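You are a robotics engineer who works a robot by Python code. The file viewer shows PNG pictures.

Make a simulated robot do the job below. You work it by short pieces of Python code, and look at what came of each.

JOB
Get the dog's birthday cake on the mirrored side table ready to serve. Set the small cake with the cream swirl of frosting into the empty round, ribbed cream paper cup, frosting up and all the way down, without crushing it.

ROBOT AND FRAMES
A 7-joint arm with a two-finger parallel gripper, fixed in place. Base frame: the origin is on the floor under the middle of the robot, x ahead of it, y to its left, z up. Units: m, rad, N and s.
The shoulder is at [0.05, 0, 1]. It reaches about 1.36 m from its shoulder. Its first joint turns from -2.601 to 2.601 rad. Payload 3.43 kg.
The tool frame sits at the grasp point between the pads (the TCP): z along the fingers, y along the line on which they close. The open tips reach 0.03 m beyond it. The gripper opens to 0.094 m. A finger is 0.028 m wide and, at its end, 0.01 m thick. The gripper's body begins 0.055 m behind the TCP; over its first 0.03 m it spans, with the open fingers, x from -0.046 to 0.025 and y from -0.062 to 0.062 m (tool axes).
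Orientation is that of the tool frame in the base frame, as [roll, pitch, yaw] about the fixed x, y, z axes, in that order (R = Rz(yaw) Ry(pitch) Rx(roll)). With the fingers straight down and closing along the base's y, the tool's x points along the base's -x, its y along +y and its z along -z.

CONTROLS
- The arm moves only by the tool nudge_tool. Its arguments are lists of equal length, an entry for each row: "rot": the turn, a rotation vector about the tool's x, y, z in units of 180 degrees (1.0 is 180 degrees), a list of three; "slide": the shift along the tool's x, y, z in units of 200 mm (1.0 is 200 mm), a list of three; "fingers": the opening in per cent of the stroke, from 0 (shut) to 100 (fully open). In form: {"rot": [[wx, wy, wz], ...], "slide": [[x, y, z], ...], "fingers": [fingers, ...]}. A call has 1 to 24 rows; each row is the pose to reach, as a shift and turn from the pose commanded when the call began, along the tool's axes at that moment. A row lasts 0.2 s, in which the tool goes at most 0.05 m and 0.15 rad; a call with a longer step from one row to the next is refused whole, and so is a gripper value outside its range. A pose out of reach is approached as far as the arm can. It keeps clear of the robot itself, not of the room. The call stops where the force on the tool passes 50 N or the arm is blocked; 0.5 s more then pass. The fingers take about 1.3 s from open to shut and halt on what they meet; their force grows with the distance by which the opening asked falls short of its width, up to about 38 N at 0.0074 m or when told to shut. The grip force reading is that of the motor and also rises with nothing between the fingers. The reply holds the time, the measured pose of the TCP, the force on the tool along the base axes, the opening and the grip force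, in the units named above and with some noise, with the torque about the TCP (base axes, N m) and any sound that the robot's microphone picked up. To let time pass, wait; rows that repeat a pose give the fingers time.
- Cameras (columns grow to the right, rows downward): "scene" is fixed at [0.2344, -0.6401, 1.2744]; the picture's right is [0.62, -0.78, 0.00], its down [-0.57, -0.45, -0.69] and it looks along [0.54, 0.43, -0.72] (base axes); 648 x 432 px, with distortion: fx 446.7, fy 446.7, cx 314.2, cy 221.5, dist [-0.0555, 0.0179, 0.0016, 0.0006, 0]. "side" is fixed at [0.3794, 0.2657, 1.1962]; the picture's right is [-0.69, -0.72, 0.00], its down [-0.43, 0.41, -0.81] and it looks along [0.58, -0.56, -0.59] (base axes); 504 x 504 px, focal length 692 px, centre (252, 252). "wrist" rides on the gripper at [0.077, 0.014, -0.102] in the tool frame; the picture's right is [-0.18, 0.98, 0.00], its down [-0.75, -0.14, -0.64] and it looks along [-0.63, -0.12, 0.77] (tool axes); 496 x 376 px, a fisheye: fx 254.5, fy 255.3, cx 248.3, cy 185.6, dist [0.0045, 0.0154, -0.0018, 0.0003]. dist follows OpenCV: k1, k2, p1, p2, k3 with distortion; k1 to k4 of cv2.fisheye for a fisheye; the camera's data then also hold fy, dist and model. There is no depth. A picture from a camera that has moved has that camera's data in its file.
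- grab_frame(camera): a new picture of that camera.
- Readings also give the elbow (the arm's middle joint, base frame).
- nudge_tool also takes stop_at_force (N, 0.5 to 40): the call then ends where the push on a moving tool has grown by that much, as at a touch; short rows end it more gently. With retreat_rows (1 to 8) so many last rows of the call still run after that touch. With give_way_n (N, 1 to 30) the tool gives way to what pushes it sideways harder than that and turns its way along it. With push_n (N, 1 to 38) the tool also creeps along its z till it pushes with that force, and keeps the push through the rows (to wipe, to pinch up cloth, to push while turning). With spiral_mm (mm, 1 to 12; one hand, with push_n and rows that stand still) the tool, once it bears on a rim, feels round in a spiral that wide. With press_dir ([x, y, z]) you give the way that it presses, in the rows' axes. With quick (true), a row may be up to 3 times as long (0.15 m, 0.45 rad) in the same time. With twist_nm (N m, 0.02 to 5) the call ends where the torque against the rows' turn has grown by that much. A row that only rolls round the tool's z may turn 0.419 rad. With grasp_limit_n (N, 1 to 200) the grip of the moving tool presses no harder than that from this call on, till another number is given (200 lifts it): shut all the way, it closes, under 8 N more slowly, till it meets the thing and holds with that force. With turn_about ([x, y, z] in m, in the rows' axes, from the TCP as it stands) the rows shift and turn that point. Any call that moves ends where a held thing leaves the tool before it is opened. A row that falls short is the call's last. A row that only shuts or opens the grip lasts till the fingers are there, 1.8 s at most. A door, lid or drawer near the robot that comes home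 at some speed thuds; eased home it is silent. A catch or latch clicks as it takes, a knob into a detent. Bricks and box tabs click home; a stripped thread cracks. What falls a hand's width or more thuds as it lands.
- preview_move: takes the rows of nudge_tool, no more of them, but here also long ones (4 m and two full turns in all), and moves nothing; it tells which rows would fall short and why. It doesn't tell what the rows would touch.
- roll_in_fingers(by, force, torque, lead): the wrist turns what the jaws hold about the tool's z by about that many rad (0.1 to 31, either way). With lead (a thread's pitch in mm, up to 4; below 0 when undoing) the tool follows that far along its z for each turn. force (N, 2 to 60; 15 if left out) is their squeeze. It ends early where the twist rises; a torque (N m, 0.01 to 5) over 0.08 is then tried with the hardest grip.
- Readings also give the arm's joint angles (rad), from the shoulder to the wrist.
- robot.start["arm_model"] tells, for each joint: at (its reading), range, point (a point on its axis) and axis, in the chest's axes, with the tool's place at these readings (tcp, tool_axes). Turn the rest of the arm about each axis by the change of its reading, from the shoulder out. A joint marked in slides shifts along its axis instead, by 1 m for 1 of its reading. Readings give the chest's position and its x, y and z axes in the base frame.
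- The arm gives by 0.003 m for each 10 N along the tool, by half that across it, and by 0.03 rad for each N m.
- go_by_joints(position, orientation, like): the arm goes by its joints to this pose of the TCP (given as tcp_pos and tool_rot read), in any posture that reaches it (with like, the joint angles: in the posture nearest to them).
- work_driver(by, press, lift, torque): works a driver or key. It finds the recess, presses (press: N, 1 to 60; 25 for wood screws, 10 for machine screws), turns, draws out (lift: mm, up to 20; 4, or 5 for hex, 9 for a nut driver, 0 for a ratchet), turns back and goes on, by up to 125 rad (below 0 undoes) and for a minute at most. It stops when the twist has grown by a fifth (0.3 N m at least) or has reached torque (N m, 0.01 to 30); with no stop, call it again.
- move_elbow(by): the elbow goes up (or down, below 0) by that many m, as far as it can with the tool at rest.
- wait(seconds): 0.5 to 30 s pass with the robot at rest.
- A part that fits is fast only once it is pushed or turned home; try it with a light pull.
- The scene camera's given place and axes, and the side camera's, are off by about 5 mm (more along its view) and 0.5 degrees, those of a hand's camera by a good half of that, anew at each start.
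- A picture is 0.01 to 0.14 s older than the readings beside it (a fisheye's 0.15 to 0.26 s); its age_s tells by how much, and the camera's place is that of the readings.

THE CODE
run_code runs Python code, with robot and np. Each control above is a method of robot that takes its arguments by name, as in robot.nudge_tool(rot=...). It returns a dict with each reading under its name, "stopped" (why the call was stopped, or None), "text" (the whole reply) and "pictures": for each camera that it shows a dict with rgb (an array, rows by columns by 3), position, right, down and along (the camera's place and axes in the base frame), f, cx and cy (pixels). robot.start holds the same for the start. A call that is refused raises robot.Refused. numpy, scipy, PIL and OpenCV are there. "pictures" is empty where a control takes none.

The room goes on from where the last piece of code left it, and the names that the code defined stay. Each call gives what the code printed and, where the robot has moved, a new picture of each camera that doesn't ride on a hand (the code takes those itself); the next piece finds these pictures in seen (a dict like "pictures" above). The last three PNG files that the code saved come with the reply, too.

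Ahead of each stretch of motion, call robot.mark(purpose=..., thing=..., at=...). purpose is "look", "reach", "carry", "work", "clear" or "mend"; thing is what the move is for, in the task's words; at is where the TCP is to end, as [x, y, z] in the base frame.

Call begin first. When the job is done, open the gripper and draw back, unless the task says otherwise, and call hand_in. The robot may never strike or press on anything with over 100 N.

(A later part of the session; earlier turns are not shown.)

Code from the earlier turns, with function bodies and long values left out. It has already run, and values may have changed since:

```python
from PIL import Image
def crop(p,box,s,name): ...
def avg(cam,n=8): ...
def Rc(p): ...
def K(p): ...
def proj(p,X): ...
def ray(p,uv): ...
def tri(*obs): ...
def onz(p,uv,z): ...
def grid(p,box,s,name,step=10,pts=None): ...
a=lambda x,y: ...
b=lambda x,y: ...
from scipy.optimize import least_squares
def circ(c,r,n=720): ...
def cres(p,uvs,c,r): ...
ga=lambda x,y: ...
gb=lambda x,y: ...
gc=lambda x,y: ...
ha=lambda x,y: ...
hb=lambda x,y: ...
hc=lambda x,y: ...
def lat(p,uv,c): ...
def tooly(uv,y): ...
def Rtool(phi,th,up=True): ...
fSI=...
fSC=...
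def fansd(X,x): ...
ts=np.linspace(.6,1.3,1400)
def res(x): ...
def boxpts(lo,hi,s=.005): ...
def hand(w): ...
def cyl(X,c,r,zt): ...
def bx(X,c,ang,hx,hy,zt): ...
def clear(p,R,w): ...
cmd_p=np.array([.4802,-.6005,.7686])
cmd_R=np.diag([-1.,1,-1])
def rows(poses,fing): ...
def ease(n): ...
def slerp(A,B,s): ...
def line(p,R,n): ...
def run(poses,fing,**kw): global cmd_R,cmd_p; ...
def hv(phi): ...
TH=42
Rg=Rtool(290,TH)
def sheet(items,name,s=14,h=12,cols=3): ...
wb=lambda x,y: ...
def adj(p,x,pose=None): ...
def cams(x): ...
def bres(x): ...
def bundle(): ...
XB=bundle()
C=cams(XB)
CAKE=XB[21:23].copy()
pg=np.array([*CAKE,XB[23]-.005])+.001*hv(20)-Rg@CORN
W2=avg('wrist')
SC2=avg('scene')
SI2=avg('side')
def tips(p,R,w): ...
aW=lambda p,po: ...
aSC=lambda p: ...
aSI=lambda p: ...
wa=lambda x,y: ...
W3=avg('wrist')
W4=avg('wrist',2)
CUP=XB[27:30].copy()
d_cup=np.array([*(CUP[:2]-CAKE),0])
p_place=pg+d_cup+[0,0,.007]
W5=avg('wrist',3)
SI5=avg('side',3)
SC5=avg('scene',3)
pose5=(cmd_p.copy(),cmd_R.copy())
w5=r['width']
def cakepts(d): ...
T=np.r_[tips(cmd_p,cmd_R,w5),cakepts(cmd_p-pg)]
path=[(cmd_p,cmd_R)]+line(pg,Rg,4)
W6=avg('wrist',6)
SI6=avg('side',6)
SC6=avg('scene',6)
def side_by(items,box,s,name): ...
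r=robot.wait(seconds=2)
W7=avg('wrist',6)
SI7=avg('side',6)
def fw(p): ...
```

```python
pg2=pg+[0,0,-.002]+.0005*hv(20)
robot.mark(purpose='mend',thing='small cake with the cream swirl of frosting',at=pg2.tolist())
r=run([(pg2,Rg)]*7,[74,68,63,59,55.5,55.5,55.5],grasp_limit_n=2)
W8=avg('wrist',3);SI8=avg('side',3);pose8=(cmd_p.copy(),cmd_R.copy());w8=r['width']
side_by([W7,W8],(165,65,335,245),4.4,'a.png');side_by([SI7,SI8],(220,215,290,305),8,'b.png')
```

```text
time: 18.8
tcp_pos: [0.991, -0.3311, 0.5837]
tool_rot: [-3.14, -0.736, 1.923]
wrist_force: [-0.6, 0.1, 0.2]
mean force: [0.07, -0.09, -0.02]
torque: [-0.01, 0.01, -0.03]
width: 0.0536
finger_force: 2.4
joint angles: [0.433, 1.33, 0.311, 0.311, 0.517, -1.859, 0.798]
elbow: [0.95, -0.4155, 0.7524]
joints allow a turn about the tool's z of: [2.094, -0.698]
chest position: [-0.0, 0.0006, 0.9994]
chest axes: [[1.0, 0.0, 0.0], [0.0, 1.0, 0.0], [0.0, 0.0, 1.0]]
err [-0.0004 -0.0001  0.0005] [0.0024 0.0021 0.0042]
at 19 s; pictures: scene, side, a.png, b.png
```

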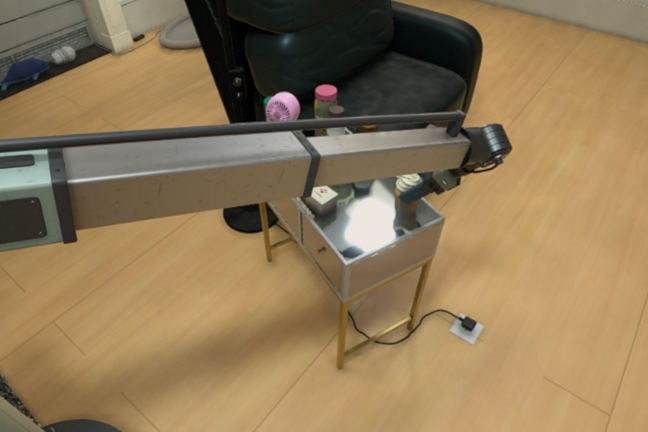

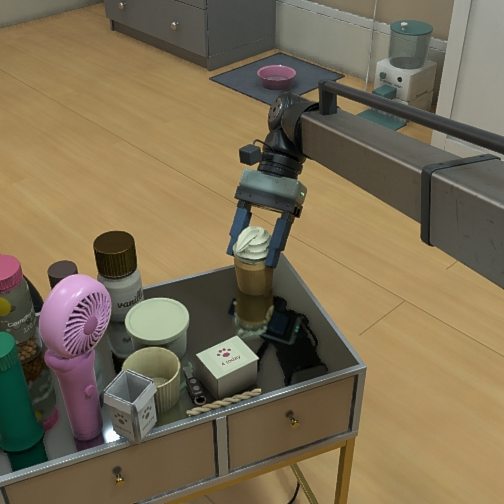

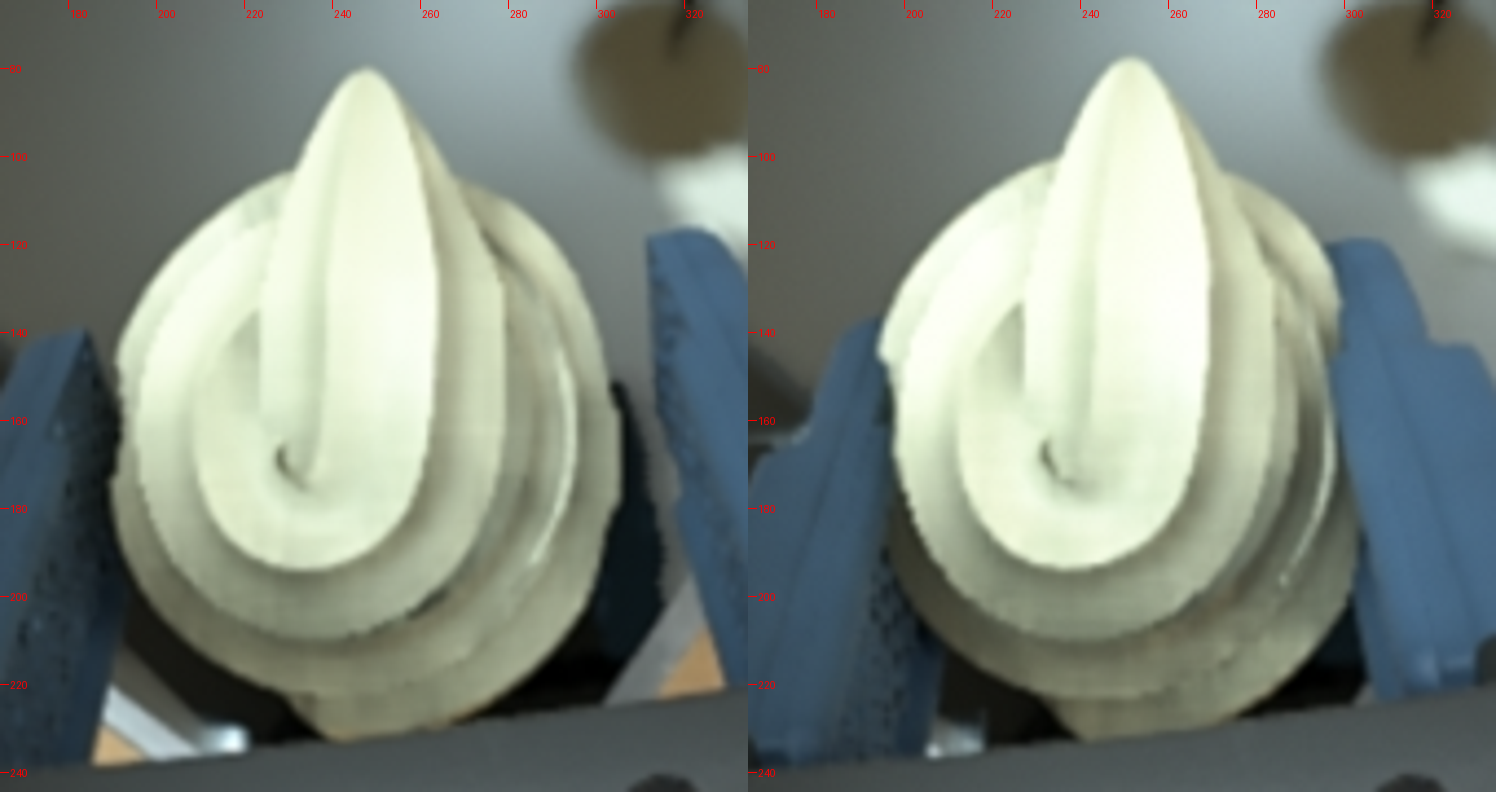

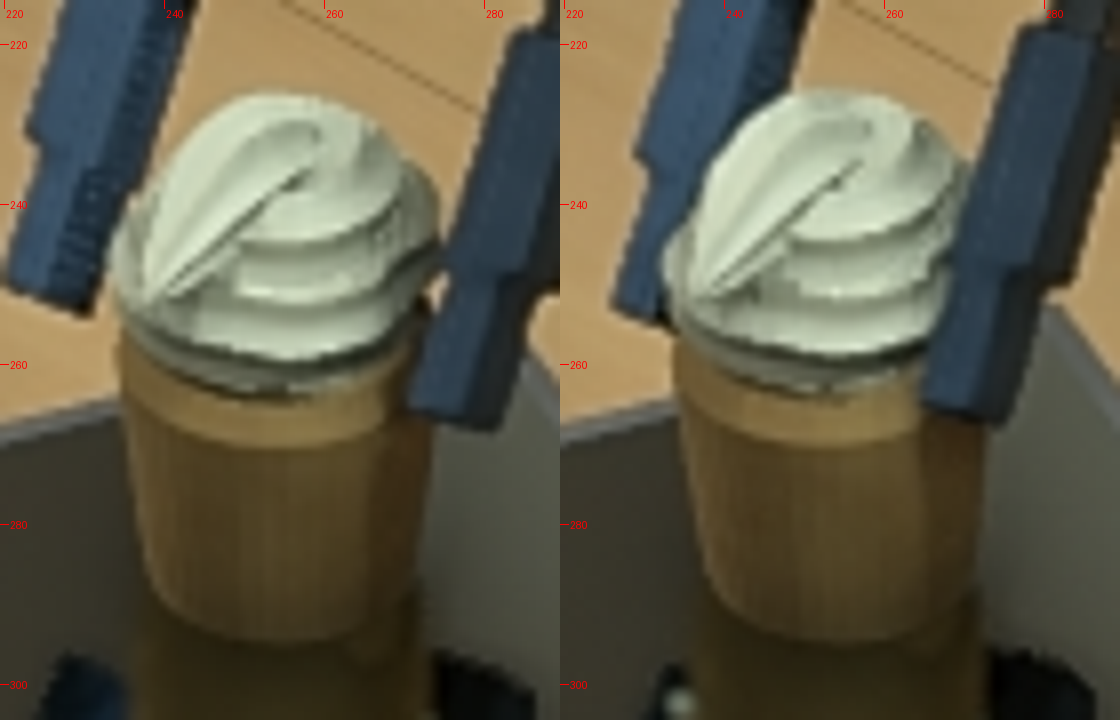

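```python
G=55.5
robot.mark(purpose='carry',thing='small cake with the cream swirl of frosting',at=p_place.tolist())
r=run(line(pg2+[0,0,.014],Rg,5),G)
def look(tag=''):
    global Wn,SIn,SCn,posen
    Wn=avg('wrist',3);SIn=avg('side',3);SCn=avg('scene',3);posen=(cmd_p.copy(),cmd_R.copy())
look();W9,SI9=Wn,SIn
T=np.r_[tips(cmd_p,cmd_R,r['width']),cakepts(cmd_p-pg2)]
side_by([W8,W9],(165,65,335,245),4.4,'a.png')
grid(SCn,(380,145,470,230),10,'b.png',10,proj(aSC(SCn),T));grid(SIn,(200,180,320,305),8,'c.png',10,proj(aSI(SIn),T))
```

```text
time: 20.3
tcp_pos: [0.9919, -0.3316, 0.5972]
tool_rot: [-3.141, -0.734, 1.921]
wrist_force: [0.2, -0.1, -1.6]
torque: [-0.04, -0.01, 0.01]
width: 0.053
finger_force: 1.5
joint angles: [0.433, 1.342, 0.309, 0.309, 0.518, -1.868, 0.803]
elbow: [0.9518, -0.4153, 0.7688]
joints allow a turn about the tool's z of: [2.094, -0.524]
chest position: [-0.0, 0.0006, 0.9994]
chest axes: [[1.0, 0.0, 0.0], [0.0, 1.0, 0.0], [0.0, 0.0, 1.0]]
err [ 0.0005 -0.0006  0.    ] [0.0008 0.0007 0.0015]
at 20 s; pictures: scene, side, a.png, b.png, c.png
```

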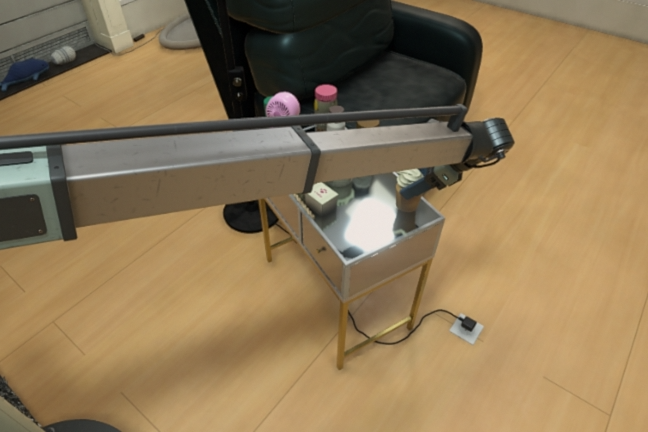

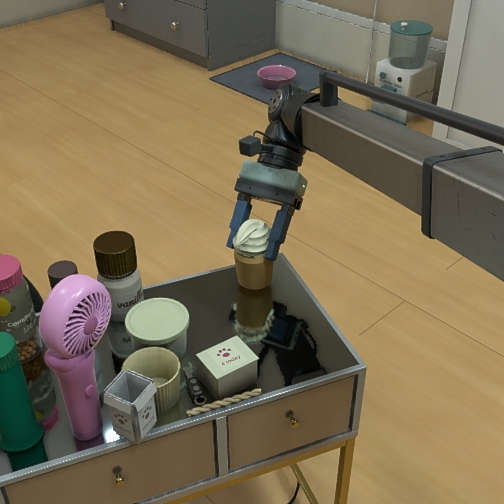

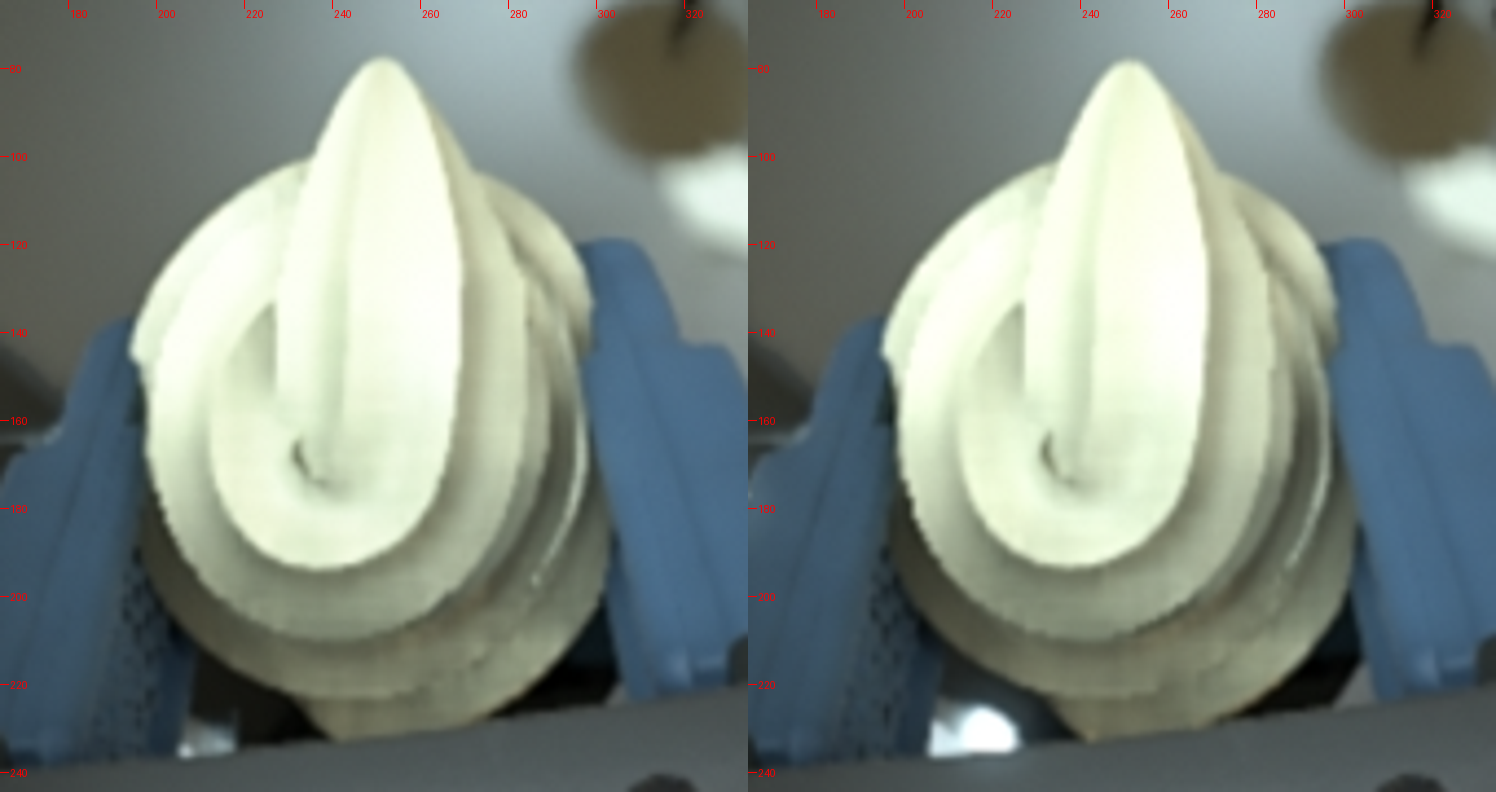

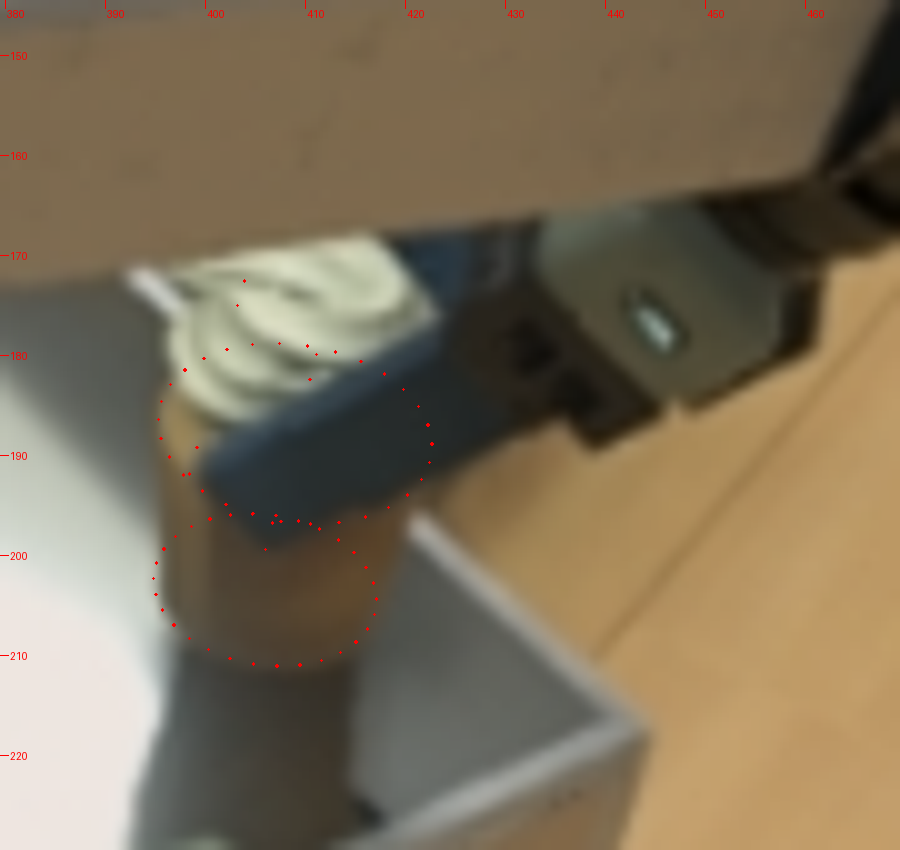

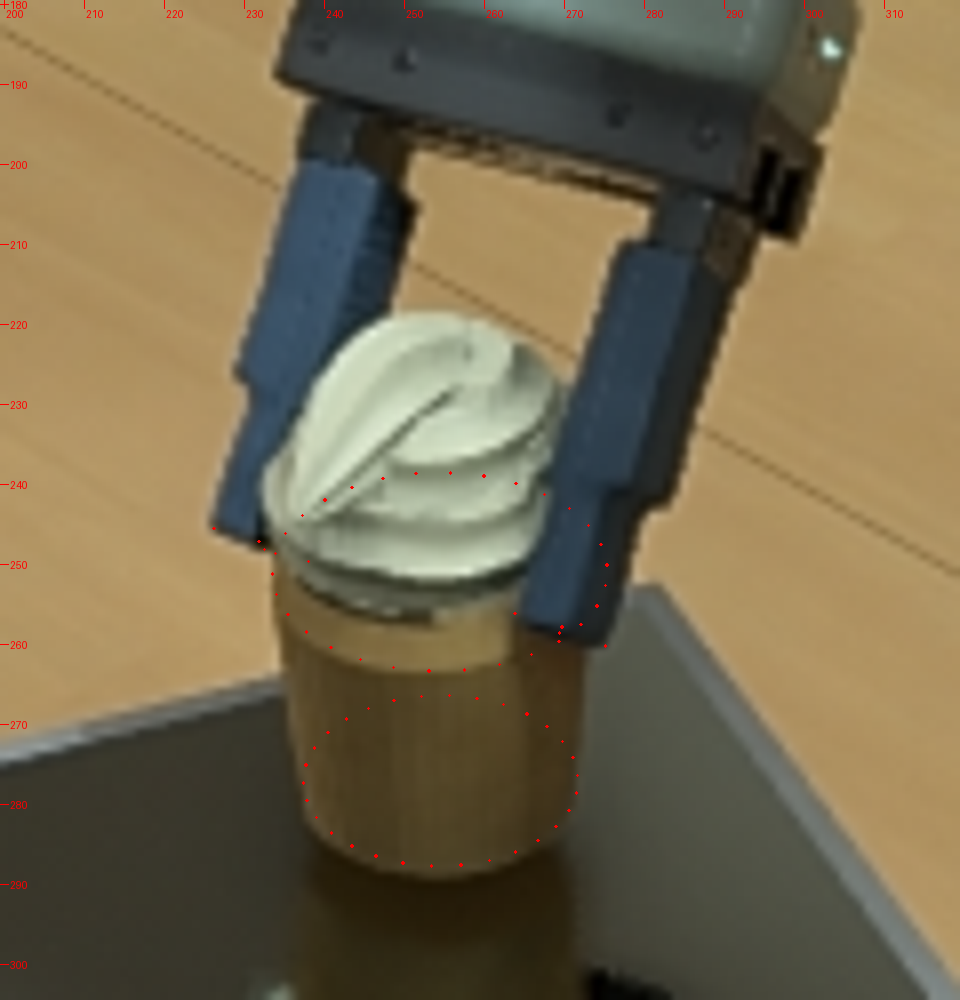

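```python
def res(x):
    return [1000*fansd(p['position']+np.outer(ts,ray(p,uv)),x).min() for p,L in((C['SI'],fSI),(C['SC'],fSC)) for uv in L]+[x[7]*5]
f=least_squares(res,[.93,.01,.685,3.3,.045,.022,.015,0.1],bounds=([0,-1,0,0,.03,.018,.005,-1],[2,1,1,7,.06,.035,.018,1]));FAN=f.x;print(FAN,np.round(f.fun,1))
TR=np.array([tri((C['SC'],u),(C['SI'],v))[0] for u,v in[(ha(122,235),gc(335,672)),(ha(268,265),gc(520,455)),(ha(328,175),gc(275,358)),(ha(195,155),gc(82,565))]]);print(TR)
OB=dict(fan=lambda X:fansd(X,FAN),treat=lambda X:bx(X,TR[[0,2],:2].mean(0),.31,.023,.023,.589),tub=lambda X:cyl(X,(.9763,-.1271),.045,.566),van=lambda X:cyl(X,(1.081,-.1405),.037,.635),bot=lambda X:cyl(X,(1.069,-.051),.027,.643),gift=lambda X:bx(X,np.array([.867,-.155]),-.17,.026,.032,.554))
CK=np.r_[circ([*CAKE,.5065],.027,40),circ([*CAKE,.56],.033,40),circ([*CAKE,.585],.034,40),circ([*CAKE,.606],.024,40),[[.981,-.282,.595],[.981,-.29,.603],[.982,-.30,.611],[.997,-.362,.57]]]
CKt=(CK-pg2)@Rg;axis_t=Rg.T@(np.array([*CAKE,.5095])-pg2)
def at(xy,dz,phi):
    R=Rtool(phi,TH);return np.array([xy[0],xy[1],.5095+dz])-R@axis_t,R
def ckclear(p,R): X=CKt@R.T+p;return {n:round(f(X).min()*1000) for n,f in OB.items() if n in('fan','treat','tub','gift')}
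for phi in(290,296,302):
  for off,dz in((.012,.072),(0,.072),(.004,.062),(0,.055),(0,.01)):
    p,R=at(CUP[:2]+off*hv(280)[:2],dz,phi);print(phi,off,dz,ckclear(p,R))
  print(clear(p,R,.075))
```

```text
[0.9287 0.0089 0.6876 3.3327 0.044  0.018  0.018  0.3105] [-0.2 -1.4 -1.2  0.9  1.8  1.5  0.8  0.  -1.  -0.9 -0.   3.   2.   0.2
  0.4 -2.6 -2.3 -0.3  1.5  1.2  0.2 -3.1 -2.5  0.6  0.9  1.6]
[[ 0.8626 -0.0044  0.5862]
 [ 0.8737 -0.0429  0.5885]
 [ 0.9112 -0.0305  0.5877]
 [ 0.9029  0.0068  0.5823]]
290 0.012 0.072 {'fan': 15, 'treat': 19, 'tub': 13, 'gift': 34}
290 0 0.072 {'fan': 8, 'treat': 7, 'tub': 18, 'gift': 42}
290 0.004 0.062 {'fan': 13, 'treat': 11, 'tub': 11, 'gift': 34}
290 0 0.055 {'fan': 14, 'treat': 7, 'tub': 13, 'gift': 35}
290 0 0.01 {'fan': 45, 'treat': 1, 'tub': 8, 'gift': 32}
{'fing': [('treat', 15), ('tub', 21)], 'body': [('van', 29), ('tub', 37)], 'cam': [('fan', 30), ('bot', 107)]}
296 0.012 0.072 {'fan': 18, 'treat': 19, 'tub': 13, 'gift': 34}
296 0 0.072 {'fan': 11, 'treat': 7, 'tub': 18, 'gift': 42}
296 0.004 0.062 {'fan': 16, 'treat': 11, 'tub': 11, 'gift': 34}
296 0 0.055 {'fan': 17, 'treat': 7, 'tub': 13, 'gift': 35}
296 0 0.01 {'fan': 46, 'treat': 1, 'tub': 9, 'gift': 32}
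{'fing': [('treat', 19), ('tub', 24)], 'body': [('van', 19), ('tub', 37)], 'cam': [('fan', 27), ('bot', 105)]}
302 0.012 0.072 {'fan': 21, 'treat': 19, 'tub': 13, 'gift': 34}
302 0 0.072 {'fan': 11, 'treat': 7, 'tub': 18, 'gift': 42}
302 0.004 0.062 {'fan': 19, 'treat': 11, 'tub': 11, 'gift': 34}
302 0 0.055 {'fan': 18, 'treat': 7, 'tub': 13, 'gift': 35}
302 0 0.01 {'fan': 47, 'treat': 1, 'tub': 8, 'gift': 32}
{'fing': [('treat', 20), ('tub', 27)], 'body': [('van', 12), ('tub', 37)], 'cam': [('fan', 25), ('bot', 104)]}
at 20 s; pictures: none, as the robot has not moved
```

```python
PHI=294
ph,Rh=at(CUP[:2]+.012*hv(280)[:2],.072,PHI)
c0=cmd_p.copy();c1=c0+[0,0,.07];c2=c0+.35*(ph-c0);c2[2]=ph[2]+.008
path=[((1-s)**3*c0+3*s*(1-s)**2*c1+3*s*s*(1-s)*c2+s**3*ph,slerp(cmd_R,Rh,s)) for s in ease(16)]
cl=[ckclear(p,R) for p,R in path];print({k:min(c[k] for c in cl) for k in cl[0]})
print(min(v[0][1] for p,R in path for v in clear(p,R,.053).values()),max(np.linalg.norm(path[i+1][0]-path[i][0]) for i in range(15)))
assert min(min(c.values()) for c in cl)>=10
robot.mark(purpose='carry',thing='small cake with the cream swirl of frosting',at=at(CUP[:2],.009,PHI)[0].tolist())
r=run(path,G)
look();W10,SI10,SC10,pose10=Wn,SIn,SCn,posen
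def held(): return ((cakepts(0)-pg2)@Rg)@cmd_R.T+cmd_p
T=np.r_[tips(cmd_p,cmd_R,r['width']),held(),circ(CUP,XB[30],40)]
grid(Wn,(90,0,420,260),3.6,'a.png',20,proj(aW(Wn,posen),T))
grid(SCn,(260,110,370,210),9,'b.png',10,proj(aSC(SCn),T));grid(SIn,(80,265,220,430),7,'c.png',10,proj(aSI(SIn),T))
```

```text
{'fan': 17, 'treat': 19, 'tub': 13, 'gift': 27}
29 0.03192057482191105
time: 23.9
tcp_pos: [0.9217, -0.088, 0.6553]
tool_rot: [3.134, -0.732, 1.996]
wrist_force: [0.7, 0.1, -0.8]
torque: [-0.01, 0.02, 0.01]
width: 0.0529
finger_force: 1.0
joint angles: [0.223, 1.367, 0.234, 0.234, 0.586, -1.813, 0.937]
elbow: [0.8814, -0.1875, 0.8219]
joints allow a turn about the tool's z of: [1.92, -3.84]
chest position: [-0.0, 0.0006, 0.9994]
chest axes: [[1.0, 0.0, 0.0], [0.0, 1.0, 0.0], [0.0, 0.0, 1.0]]
err [0.0009 0.0004 0.0001] [ 0.0014 -0.0056  0.0012]
at 24 s; pictures: scene, side, a.png, b.png, c.png
```

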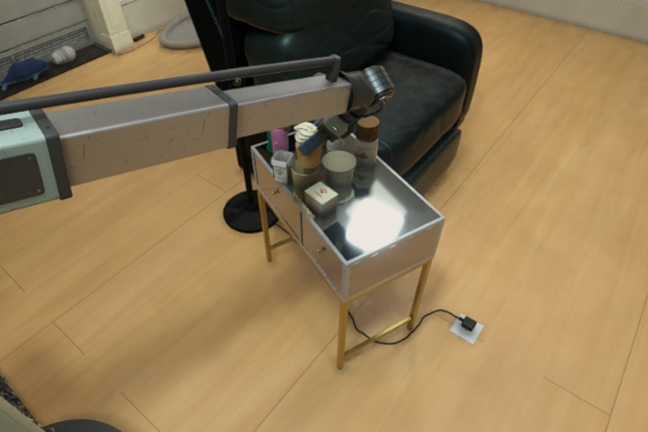

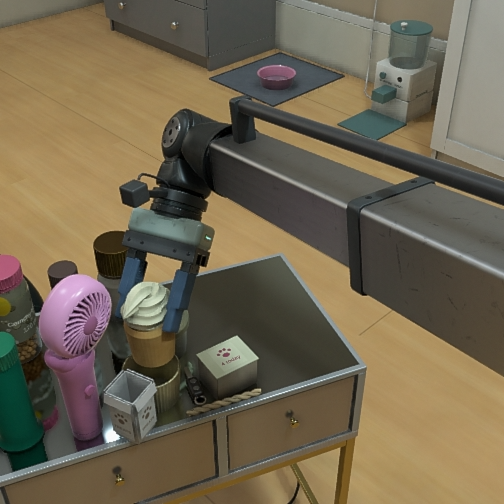

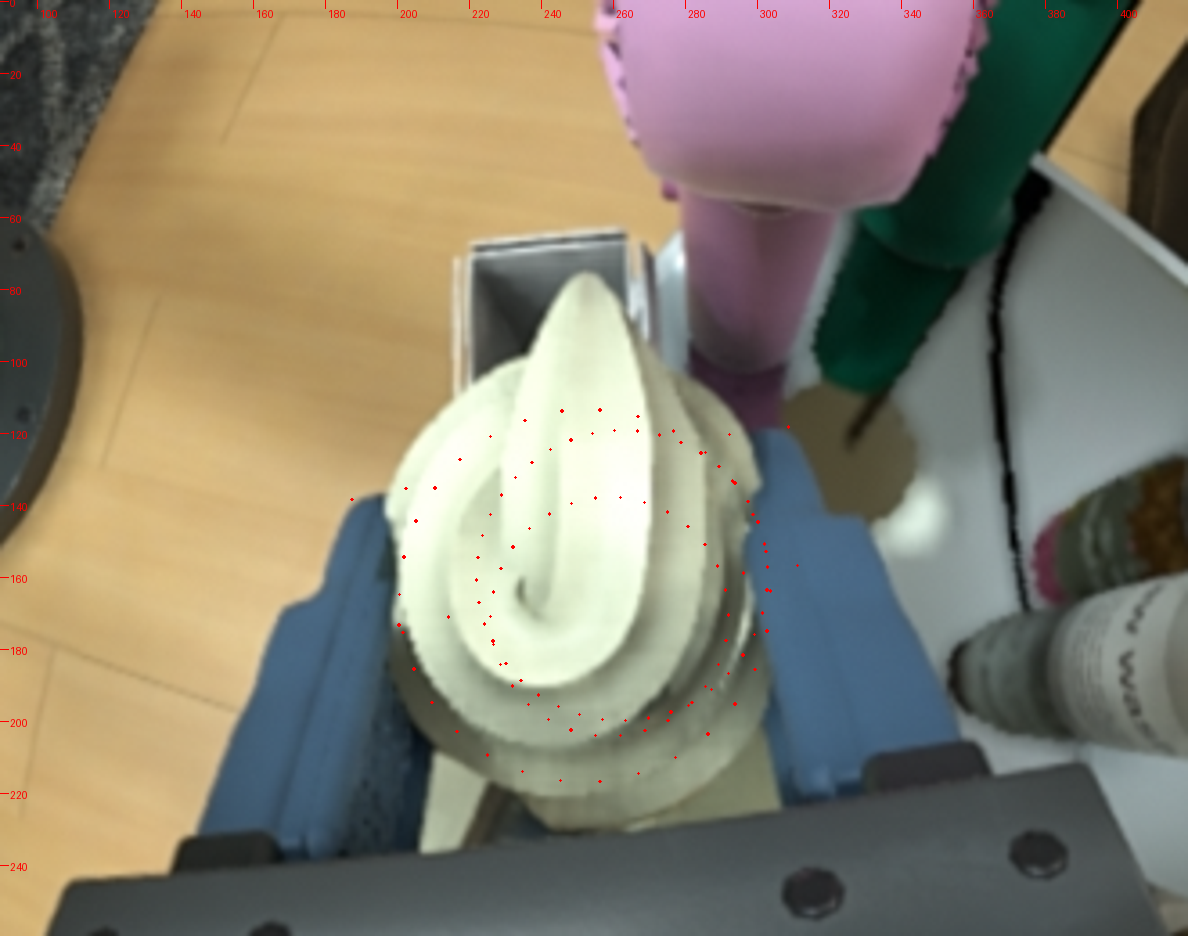

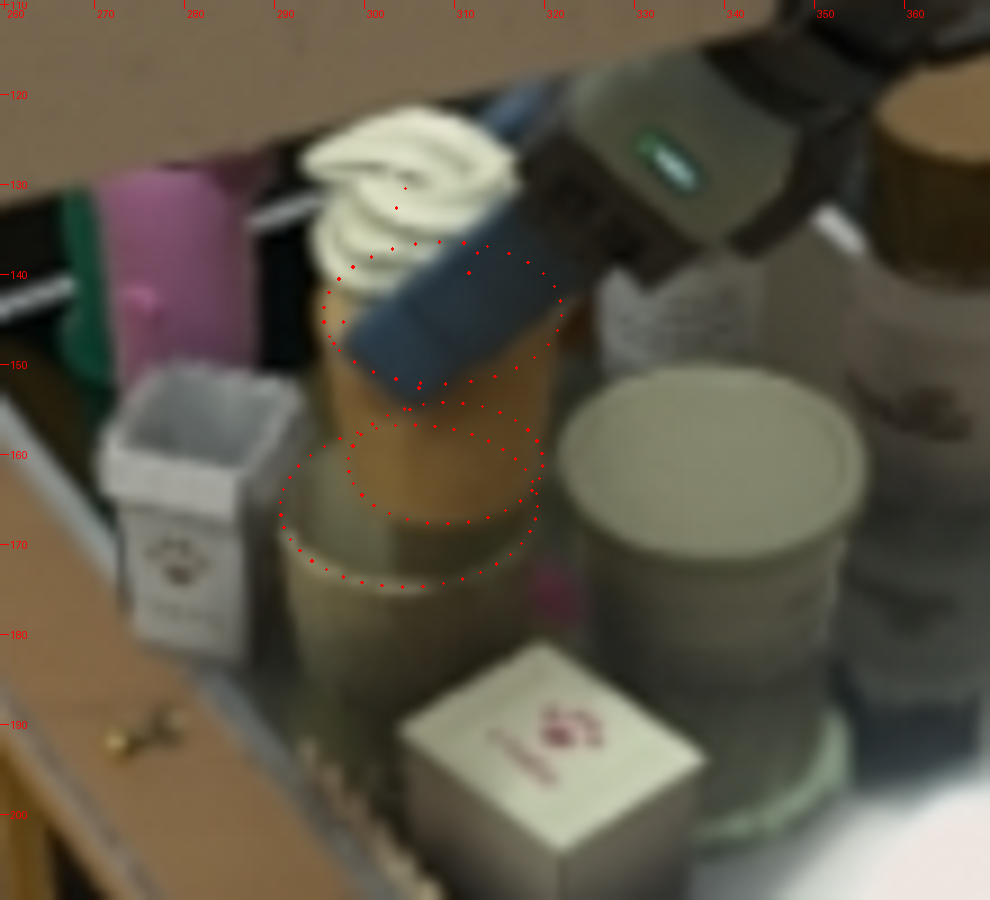

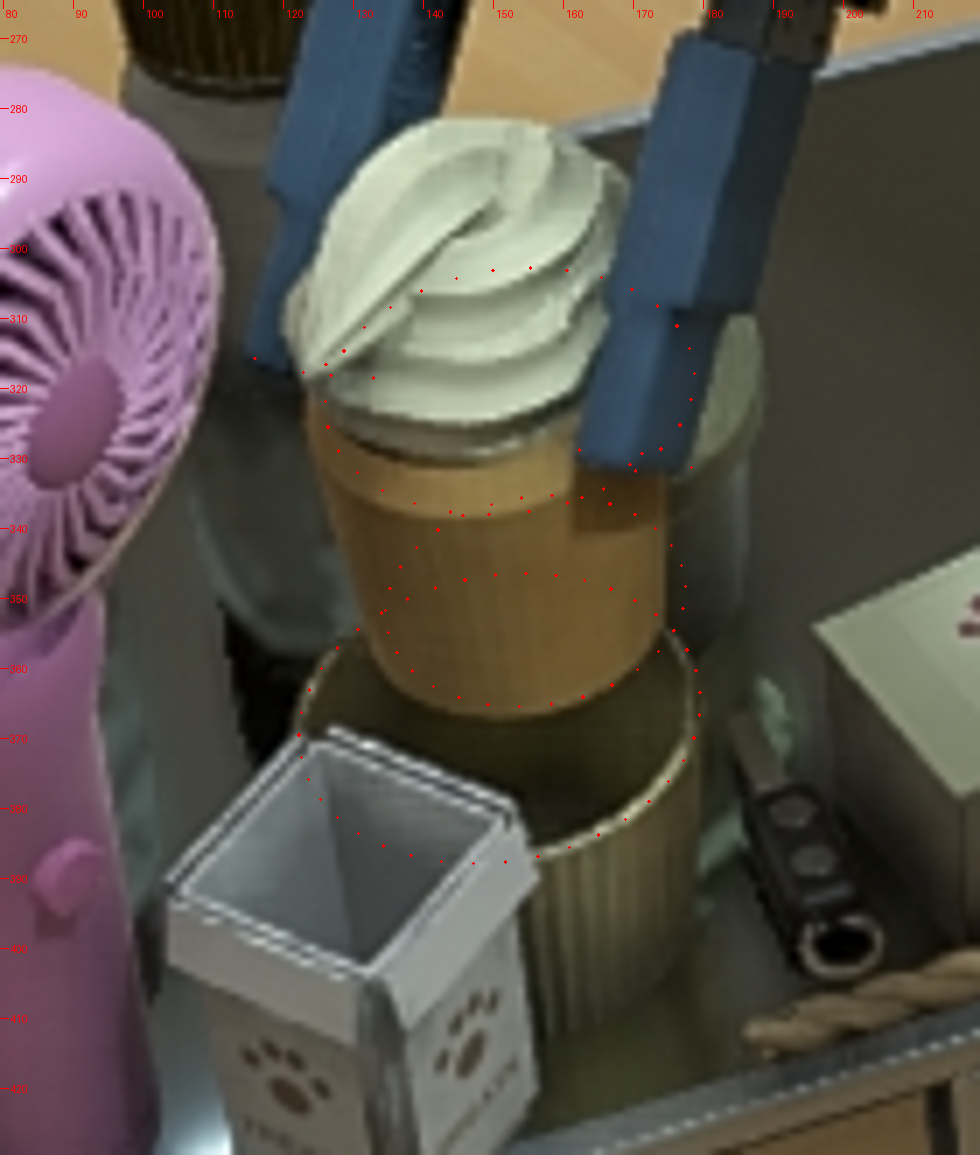

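```python
kc=lambda x,y:(80+x/7-.5,265+y/7-.5);kb=lambda x,y:(260+x/9-.5,110+y/9-.5)
b1=[kc(*q) for q in[(372,648),(400,685),(445,708),(505,717),(570,708),(625,682),(660,638)]]
b2=[kb(*q) for q in[(345,470),(365,502),(400,519),(445,525),(490,516),(525,494),(540,465)]]
pc=cmd_p+cmd_R@axis_t
f=least_squares(lambda x:cres(C['SI'],b1,x[:3],x[3])+cres(C['SC'],b2,x[:3],x[3])+[(x[3]-.027)*1500],[*pc,.027]);print(f.x,f.x[:3]-pc,np.round(f.fun,1))
off=np.clip((f.x[:3]-pc)[:2],-.003,.003);print(off)
tgt=CUP[:2]-off
c0=cmd_p.copy();p1,_=at(tgt,.060,PHI);p2,_=at(tgt,.018,PHI)
path=[]
for s in ease(11):
    z=c0[2]+s*(p2[2]-c0[2]);k=min(1,(c0[2]-z)/.015);k=1-(1-k)**2
    path.append((np.array([*(c0+k*(p1-c0))[:2],z]),Rh))
r=run(path,G,stop_at_force=3)
look();SI11,SC11,W11=SIn,SCn,Wn
T=np.r_[tips(cmd_p,cmd_R,r['width']),circ(CUP,XB[30],40)]
grid(Wn,(90,0,420,260),3.6,'a.png',20,proj(aW(Wn,posen),T))
grid(SCn,(260,110,370,210),9,'b.png',10,proj(aSC(SCn),T));grid(SIn,(90,285,210,430),8,'c.png',10,proj(aSI(SIn),T))
```

```text
[ 0.9172 -0.0785  0.5794  0.027 ] [ 0.0014  0.0024 -0.0021] [ 0.4 -0.  -0.3 -0.4 -0.   0.3 -0.4  0.   0.2  0.1  0.4  0.  -0.2 -0.
 -0.1]
[0.0014 0.0024]
time: 26.9
tcp_pos: [0.9164, -0.0795, 0.601]
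tool_rot: [3.135, -0.733, 1.995]
wrist_force: [-0.3, 0.9, -0.3]
torque: [0.02, 0.01, 0.0]
width: 0.0529
finger_force: 1.5
joint angles: [0.215, 1.311, 0.237, 0.237, 0.583, -1.763, 0.913]
elbow: [0.8749, -0.1812, 0.7772]
joints allow a turn about the tool's z of: [2.094, -3.84]
chest position: [-0.0, 0.0006, 0.9994]
chest axes: [[1.0, 0.0, 0.0], [0.0, 1.0, 0.0], [0.0, 0.0, 1.0]]
err [-0.0009 -0.0006 -0.0002] [ 0.002  -0.0045  0.0009]
at 27 s; pictures: scene, side, a.png, b.png, c.png
```

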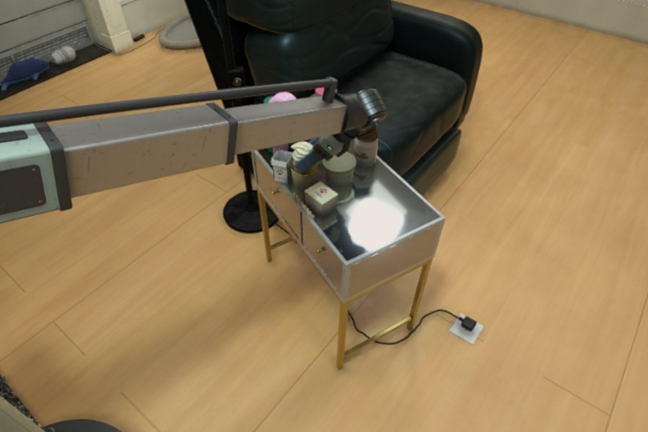

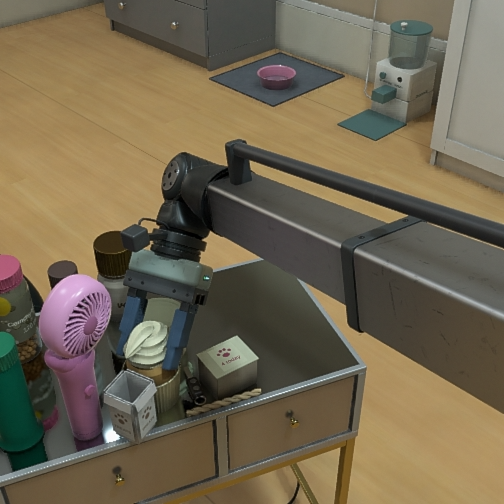

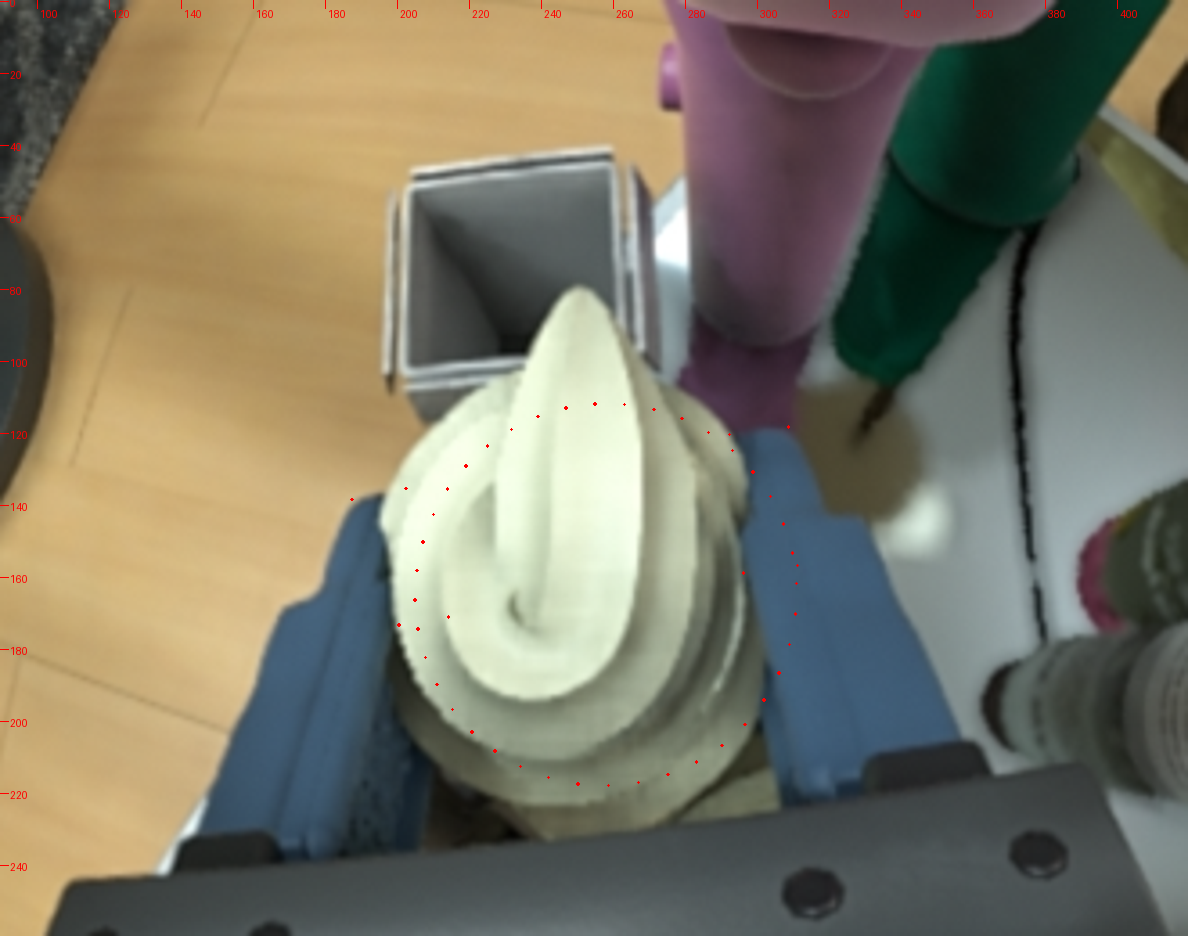

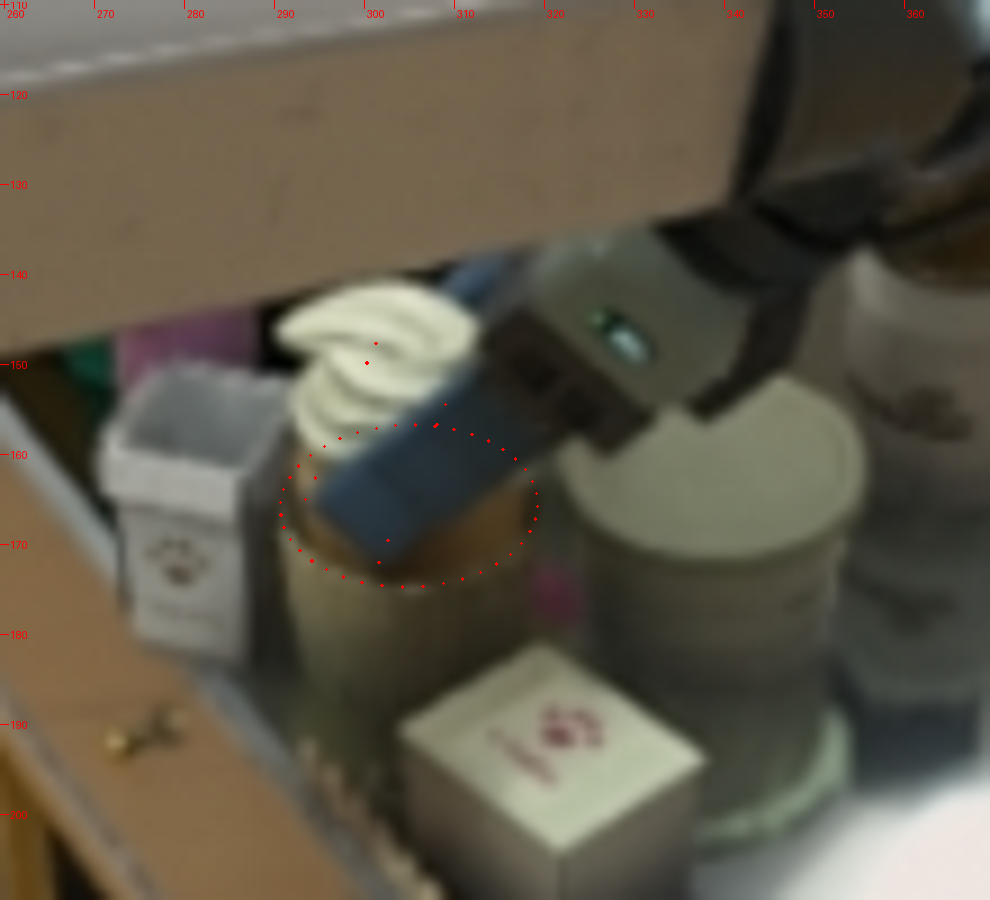

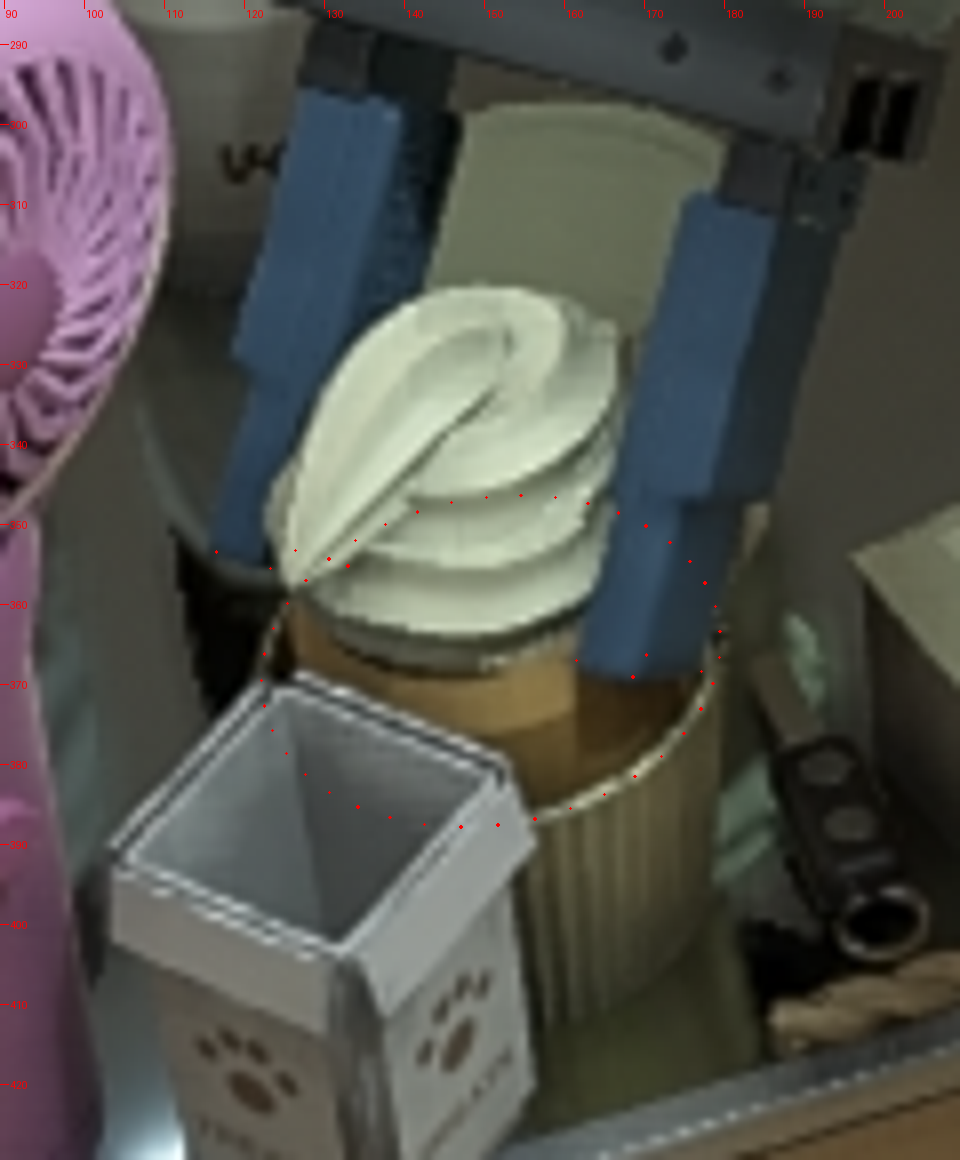

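```python
p3,_=at(CUP[:2]-.35*off,.0102,PHI)
r=run(line(p3,Rh,4),G,stop_at_force=3)
robot.mark(purpose='clear',thing='small cake with the cream swirl of frosting',at=cmd_p.tolist())
r=run([(cmd_p,cmd_R)]*4,[59,63,70,80])
look();SI12,SC12,W12,pose12=SIn,SCn,Wn,posen
T=np.r_[tips(cmd_p,cmd_R,r['width']),circ(CUP,XB[30],40)]
grid(Wn,(90,0,420,260),3.6,'a.png',20,proj(aW(Wn,posen),T))
grid(SCn,(260,110,370,210),9,'b.png',10,proj(aSC(SCn),T));grid(SIn,(90,285,210,430),8,'c.png',10,proj(aSI(SIn),T))
```

```text
time: 28.2
tcp_pos: [0.9183, -0.0769, 0.5941]
tool_rot: [3.136, -0.733, 1.996]
wrist_force: [0.3, 0.2, -0.3]
torque: [0.03, 0.03, 0.01]
width: 0.0529
finger_force: 1.4
joint angles: [0.213, 1.304, 0.239, 0.239, 0.583, -1.756, 0.909]
elbow: [0.8782, -0.1801, 0.7677]
joints allow a turn about the tool's z of: [2.094, -3.84]
chest position: [-0.0, 0.0006, 0.9994]
chest axes: [[1.0, 0.0, 0.0], [0.0, 1.0, 0.0], [0.0, 0.0, 1.0]]
err [0.0001 0.0005 0.0007] [ 0.0017 -0.0038  0.0026]
time: 30.0
tcp_pos: [0.918, -0.077, 0.594]
tool_rot: [3.141, -0.733, 1.992]
wrist_force: [-0.5, 0.1, 0.3]
mean force: [-0.02, -0.09, 0.2]
torque: [0.03, 0.04, -0.01]
width: 0.0748
finger_force: 0.0
joint angles: [0.213, 1.304, 0.239, 0.239, 0.581, -1.758, 0.913]
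elbow: [0.8775, -0.1798, 0.7678]
joints allow a turn about the tool's z of: [2.094, -3.84]
chest position: [-0.0, 0.0006, 0.9994]
chest axes: [[1.0, 0.0, 0.0], [0.0, 1.0, 0.0], [0.0, 0.0, 1.0]]
err [-0.0002  0.0004  0.0006] [ 0.0001 -0.0004  0.0019]
at 30 s; pictures: scene, side, a.png, b.png, c.png
```

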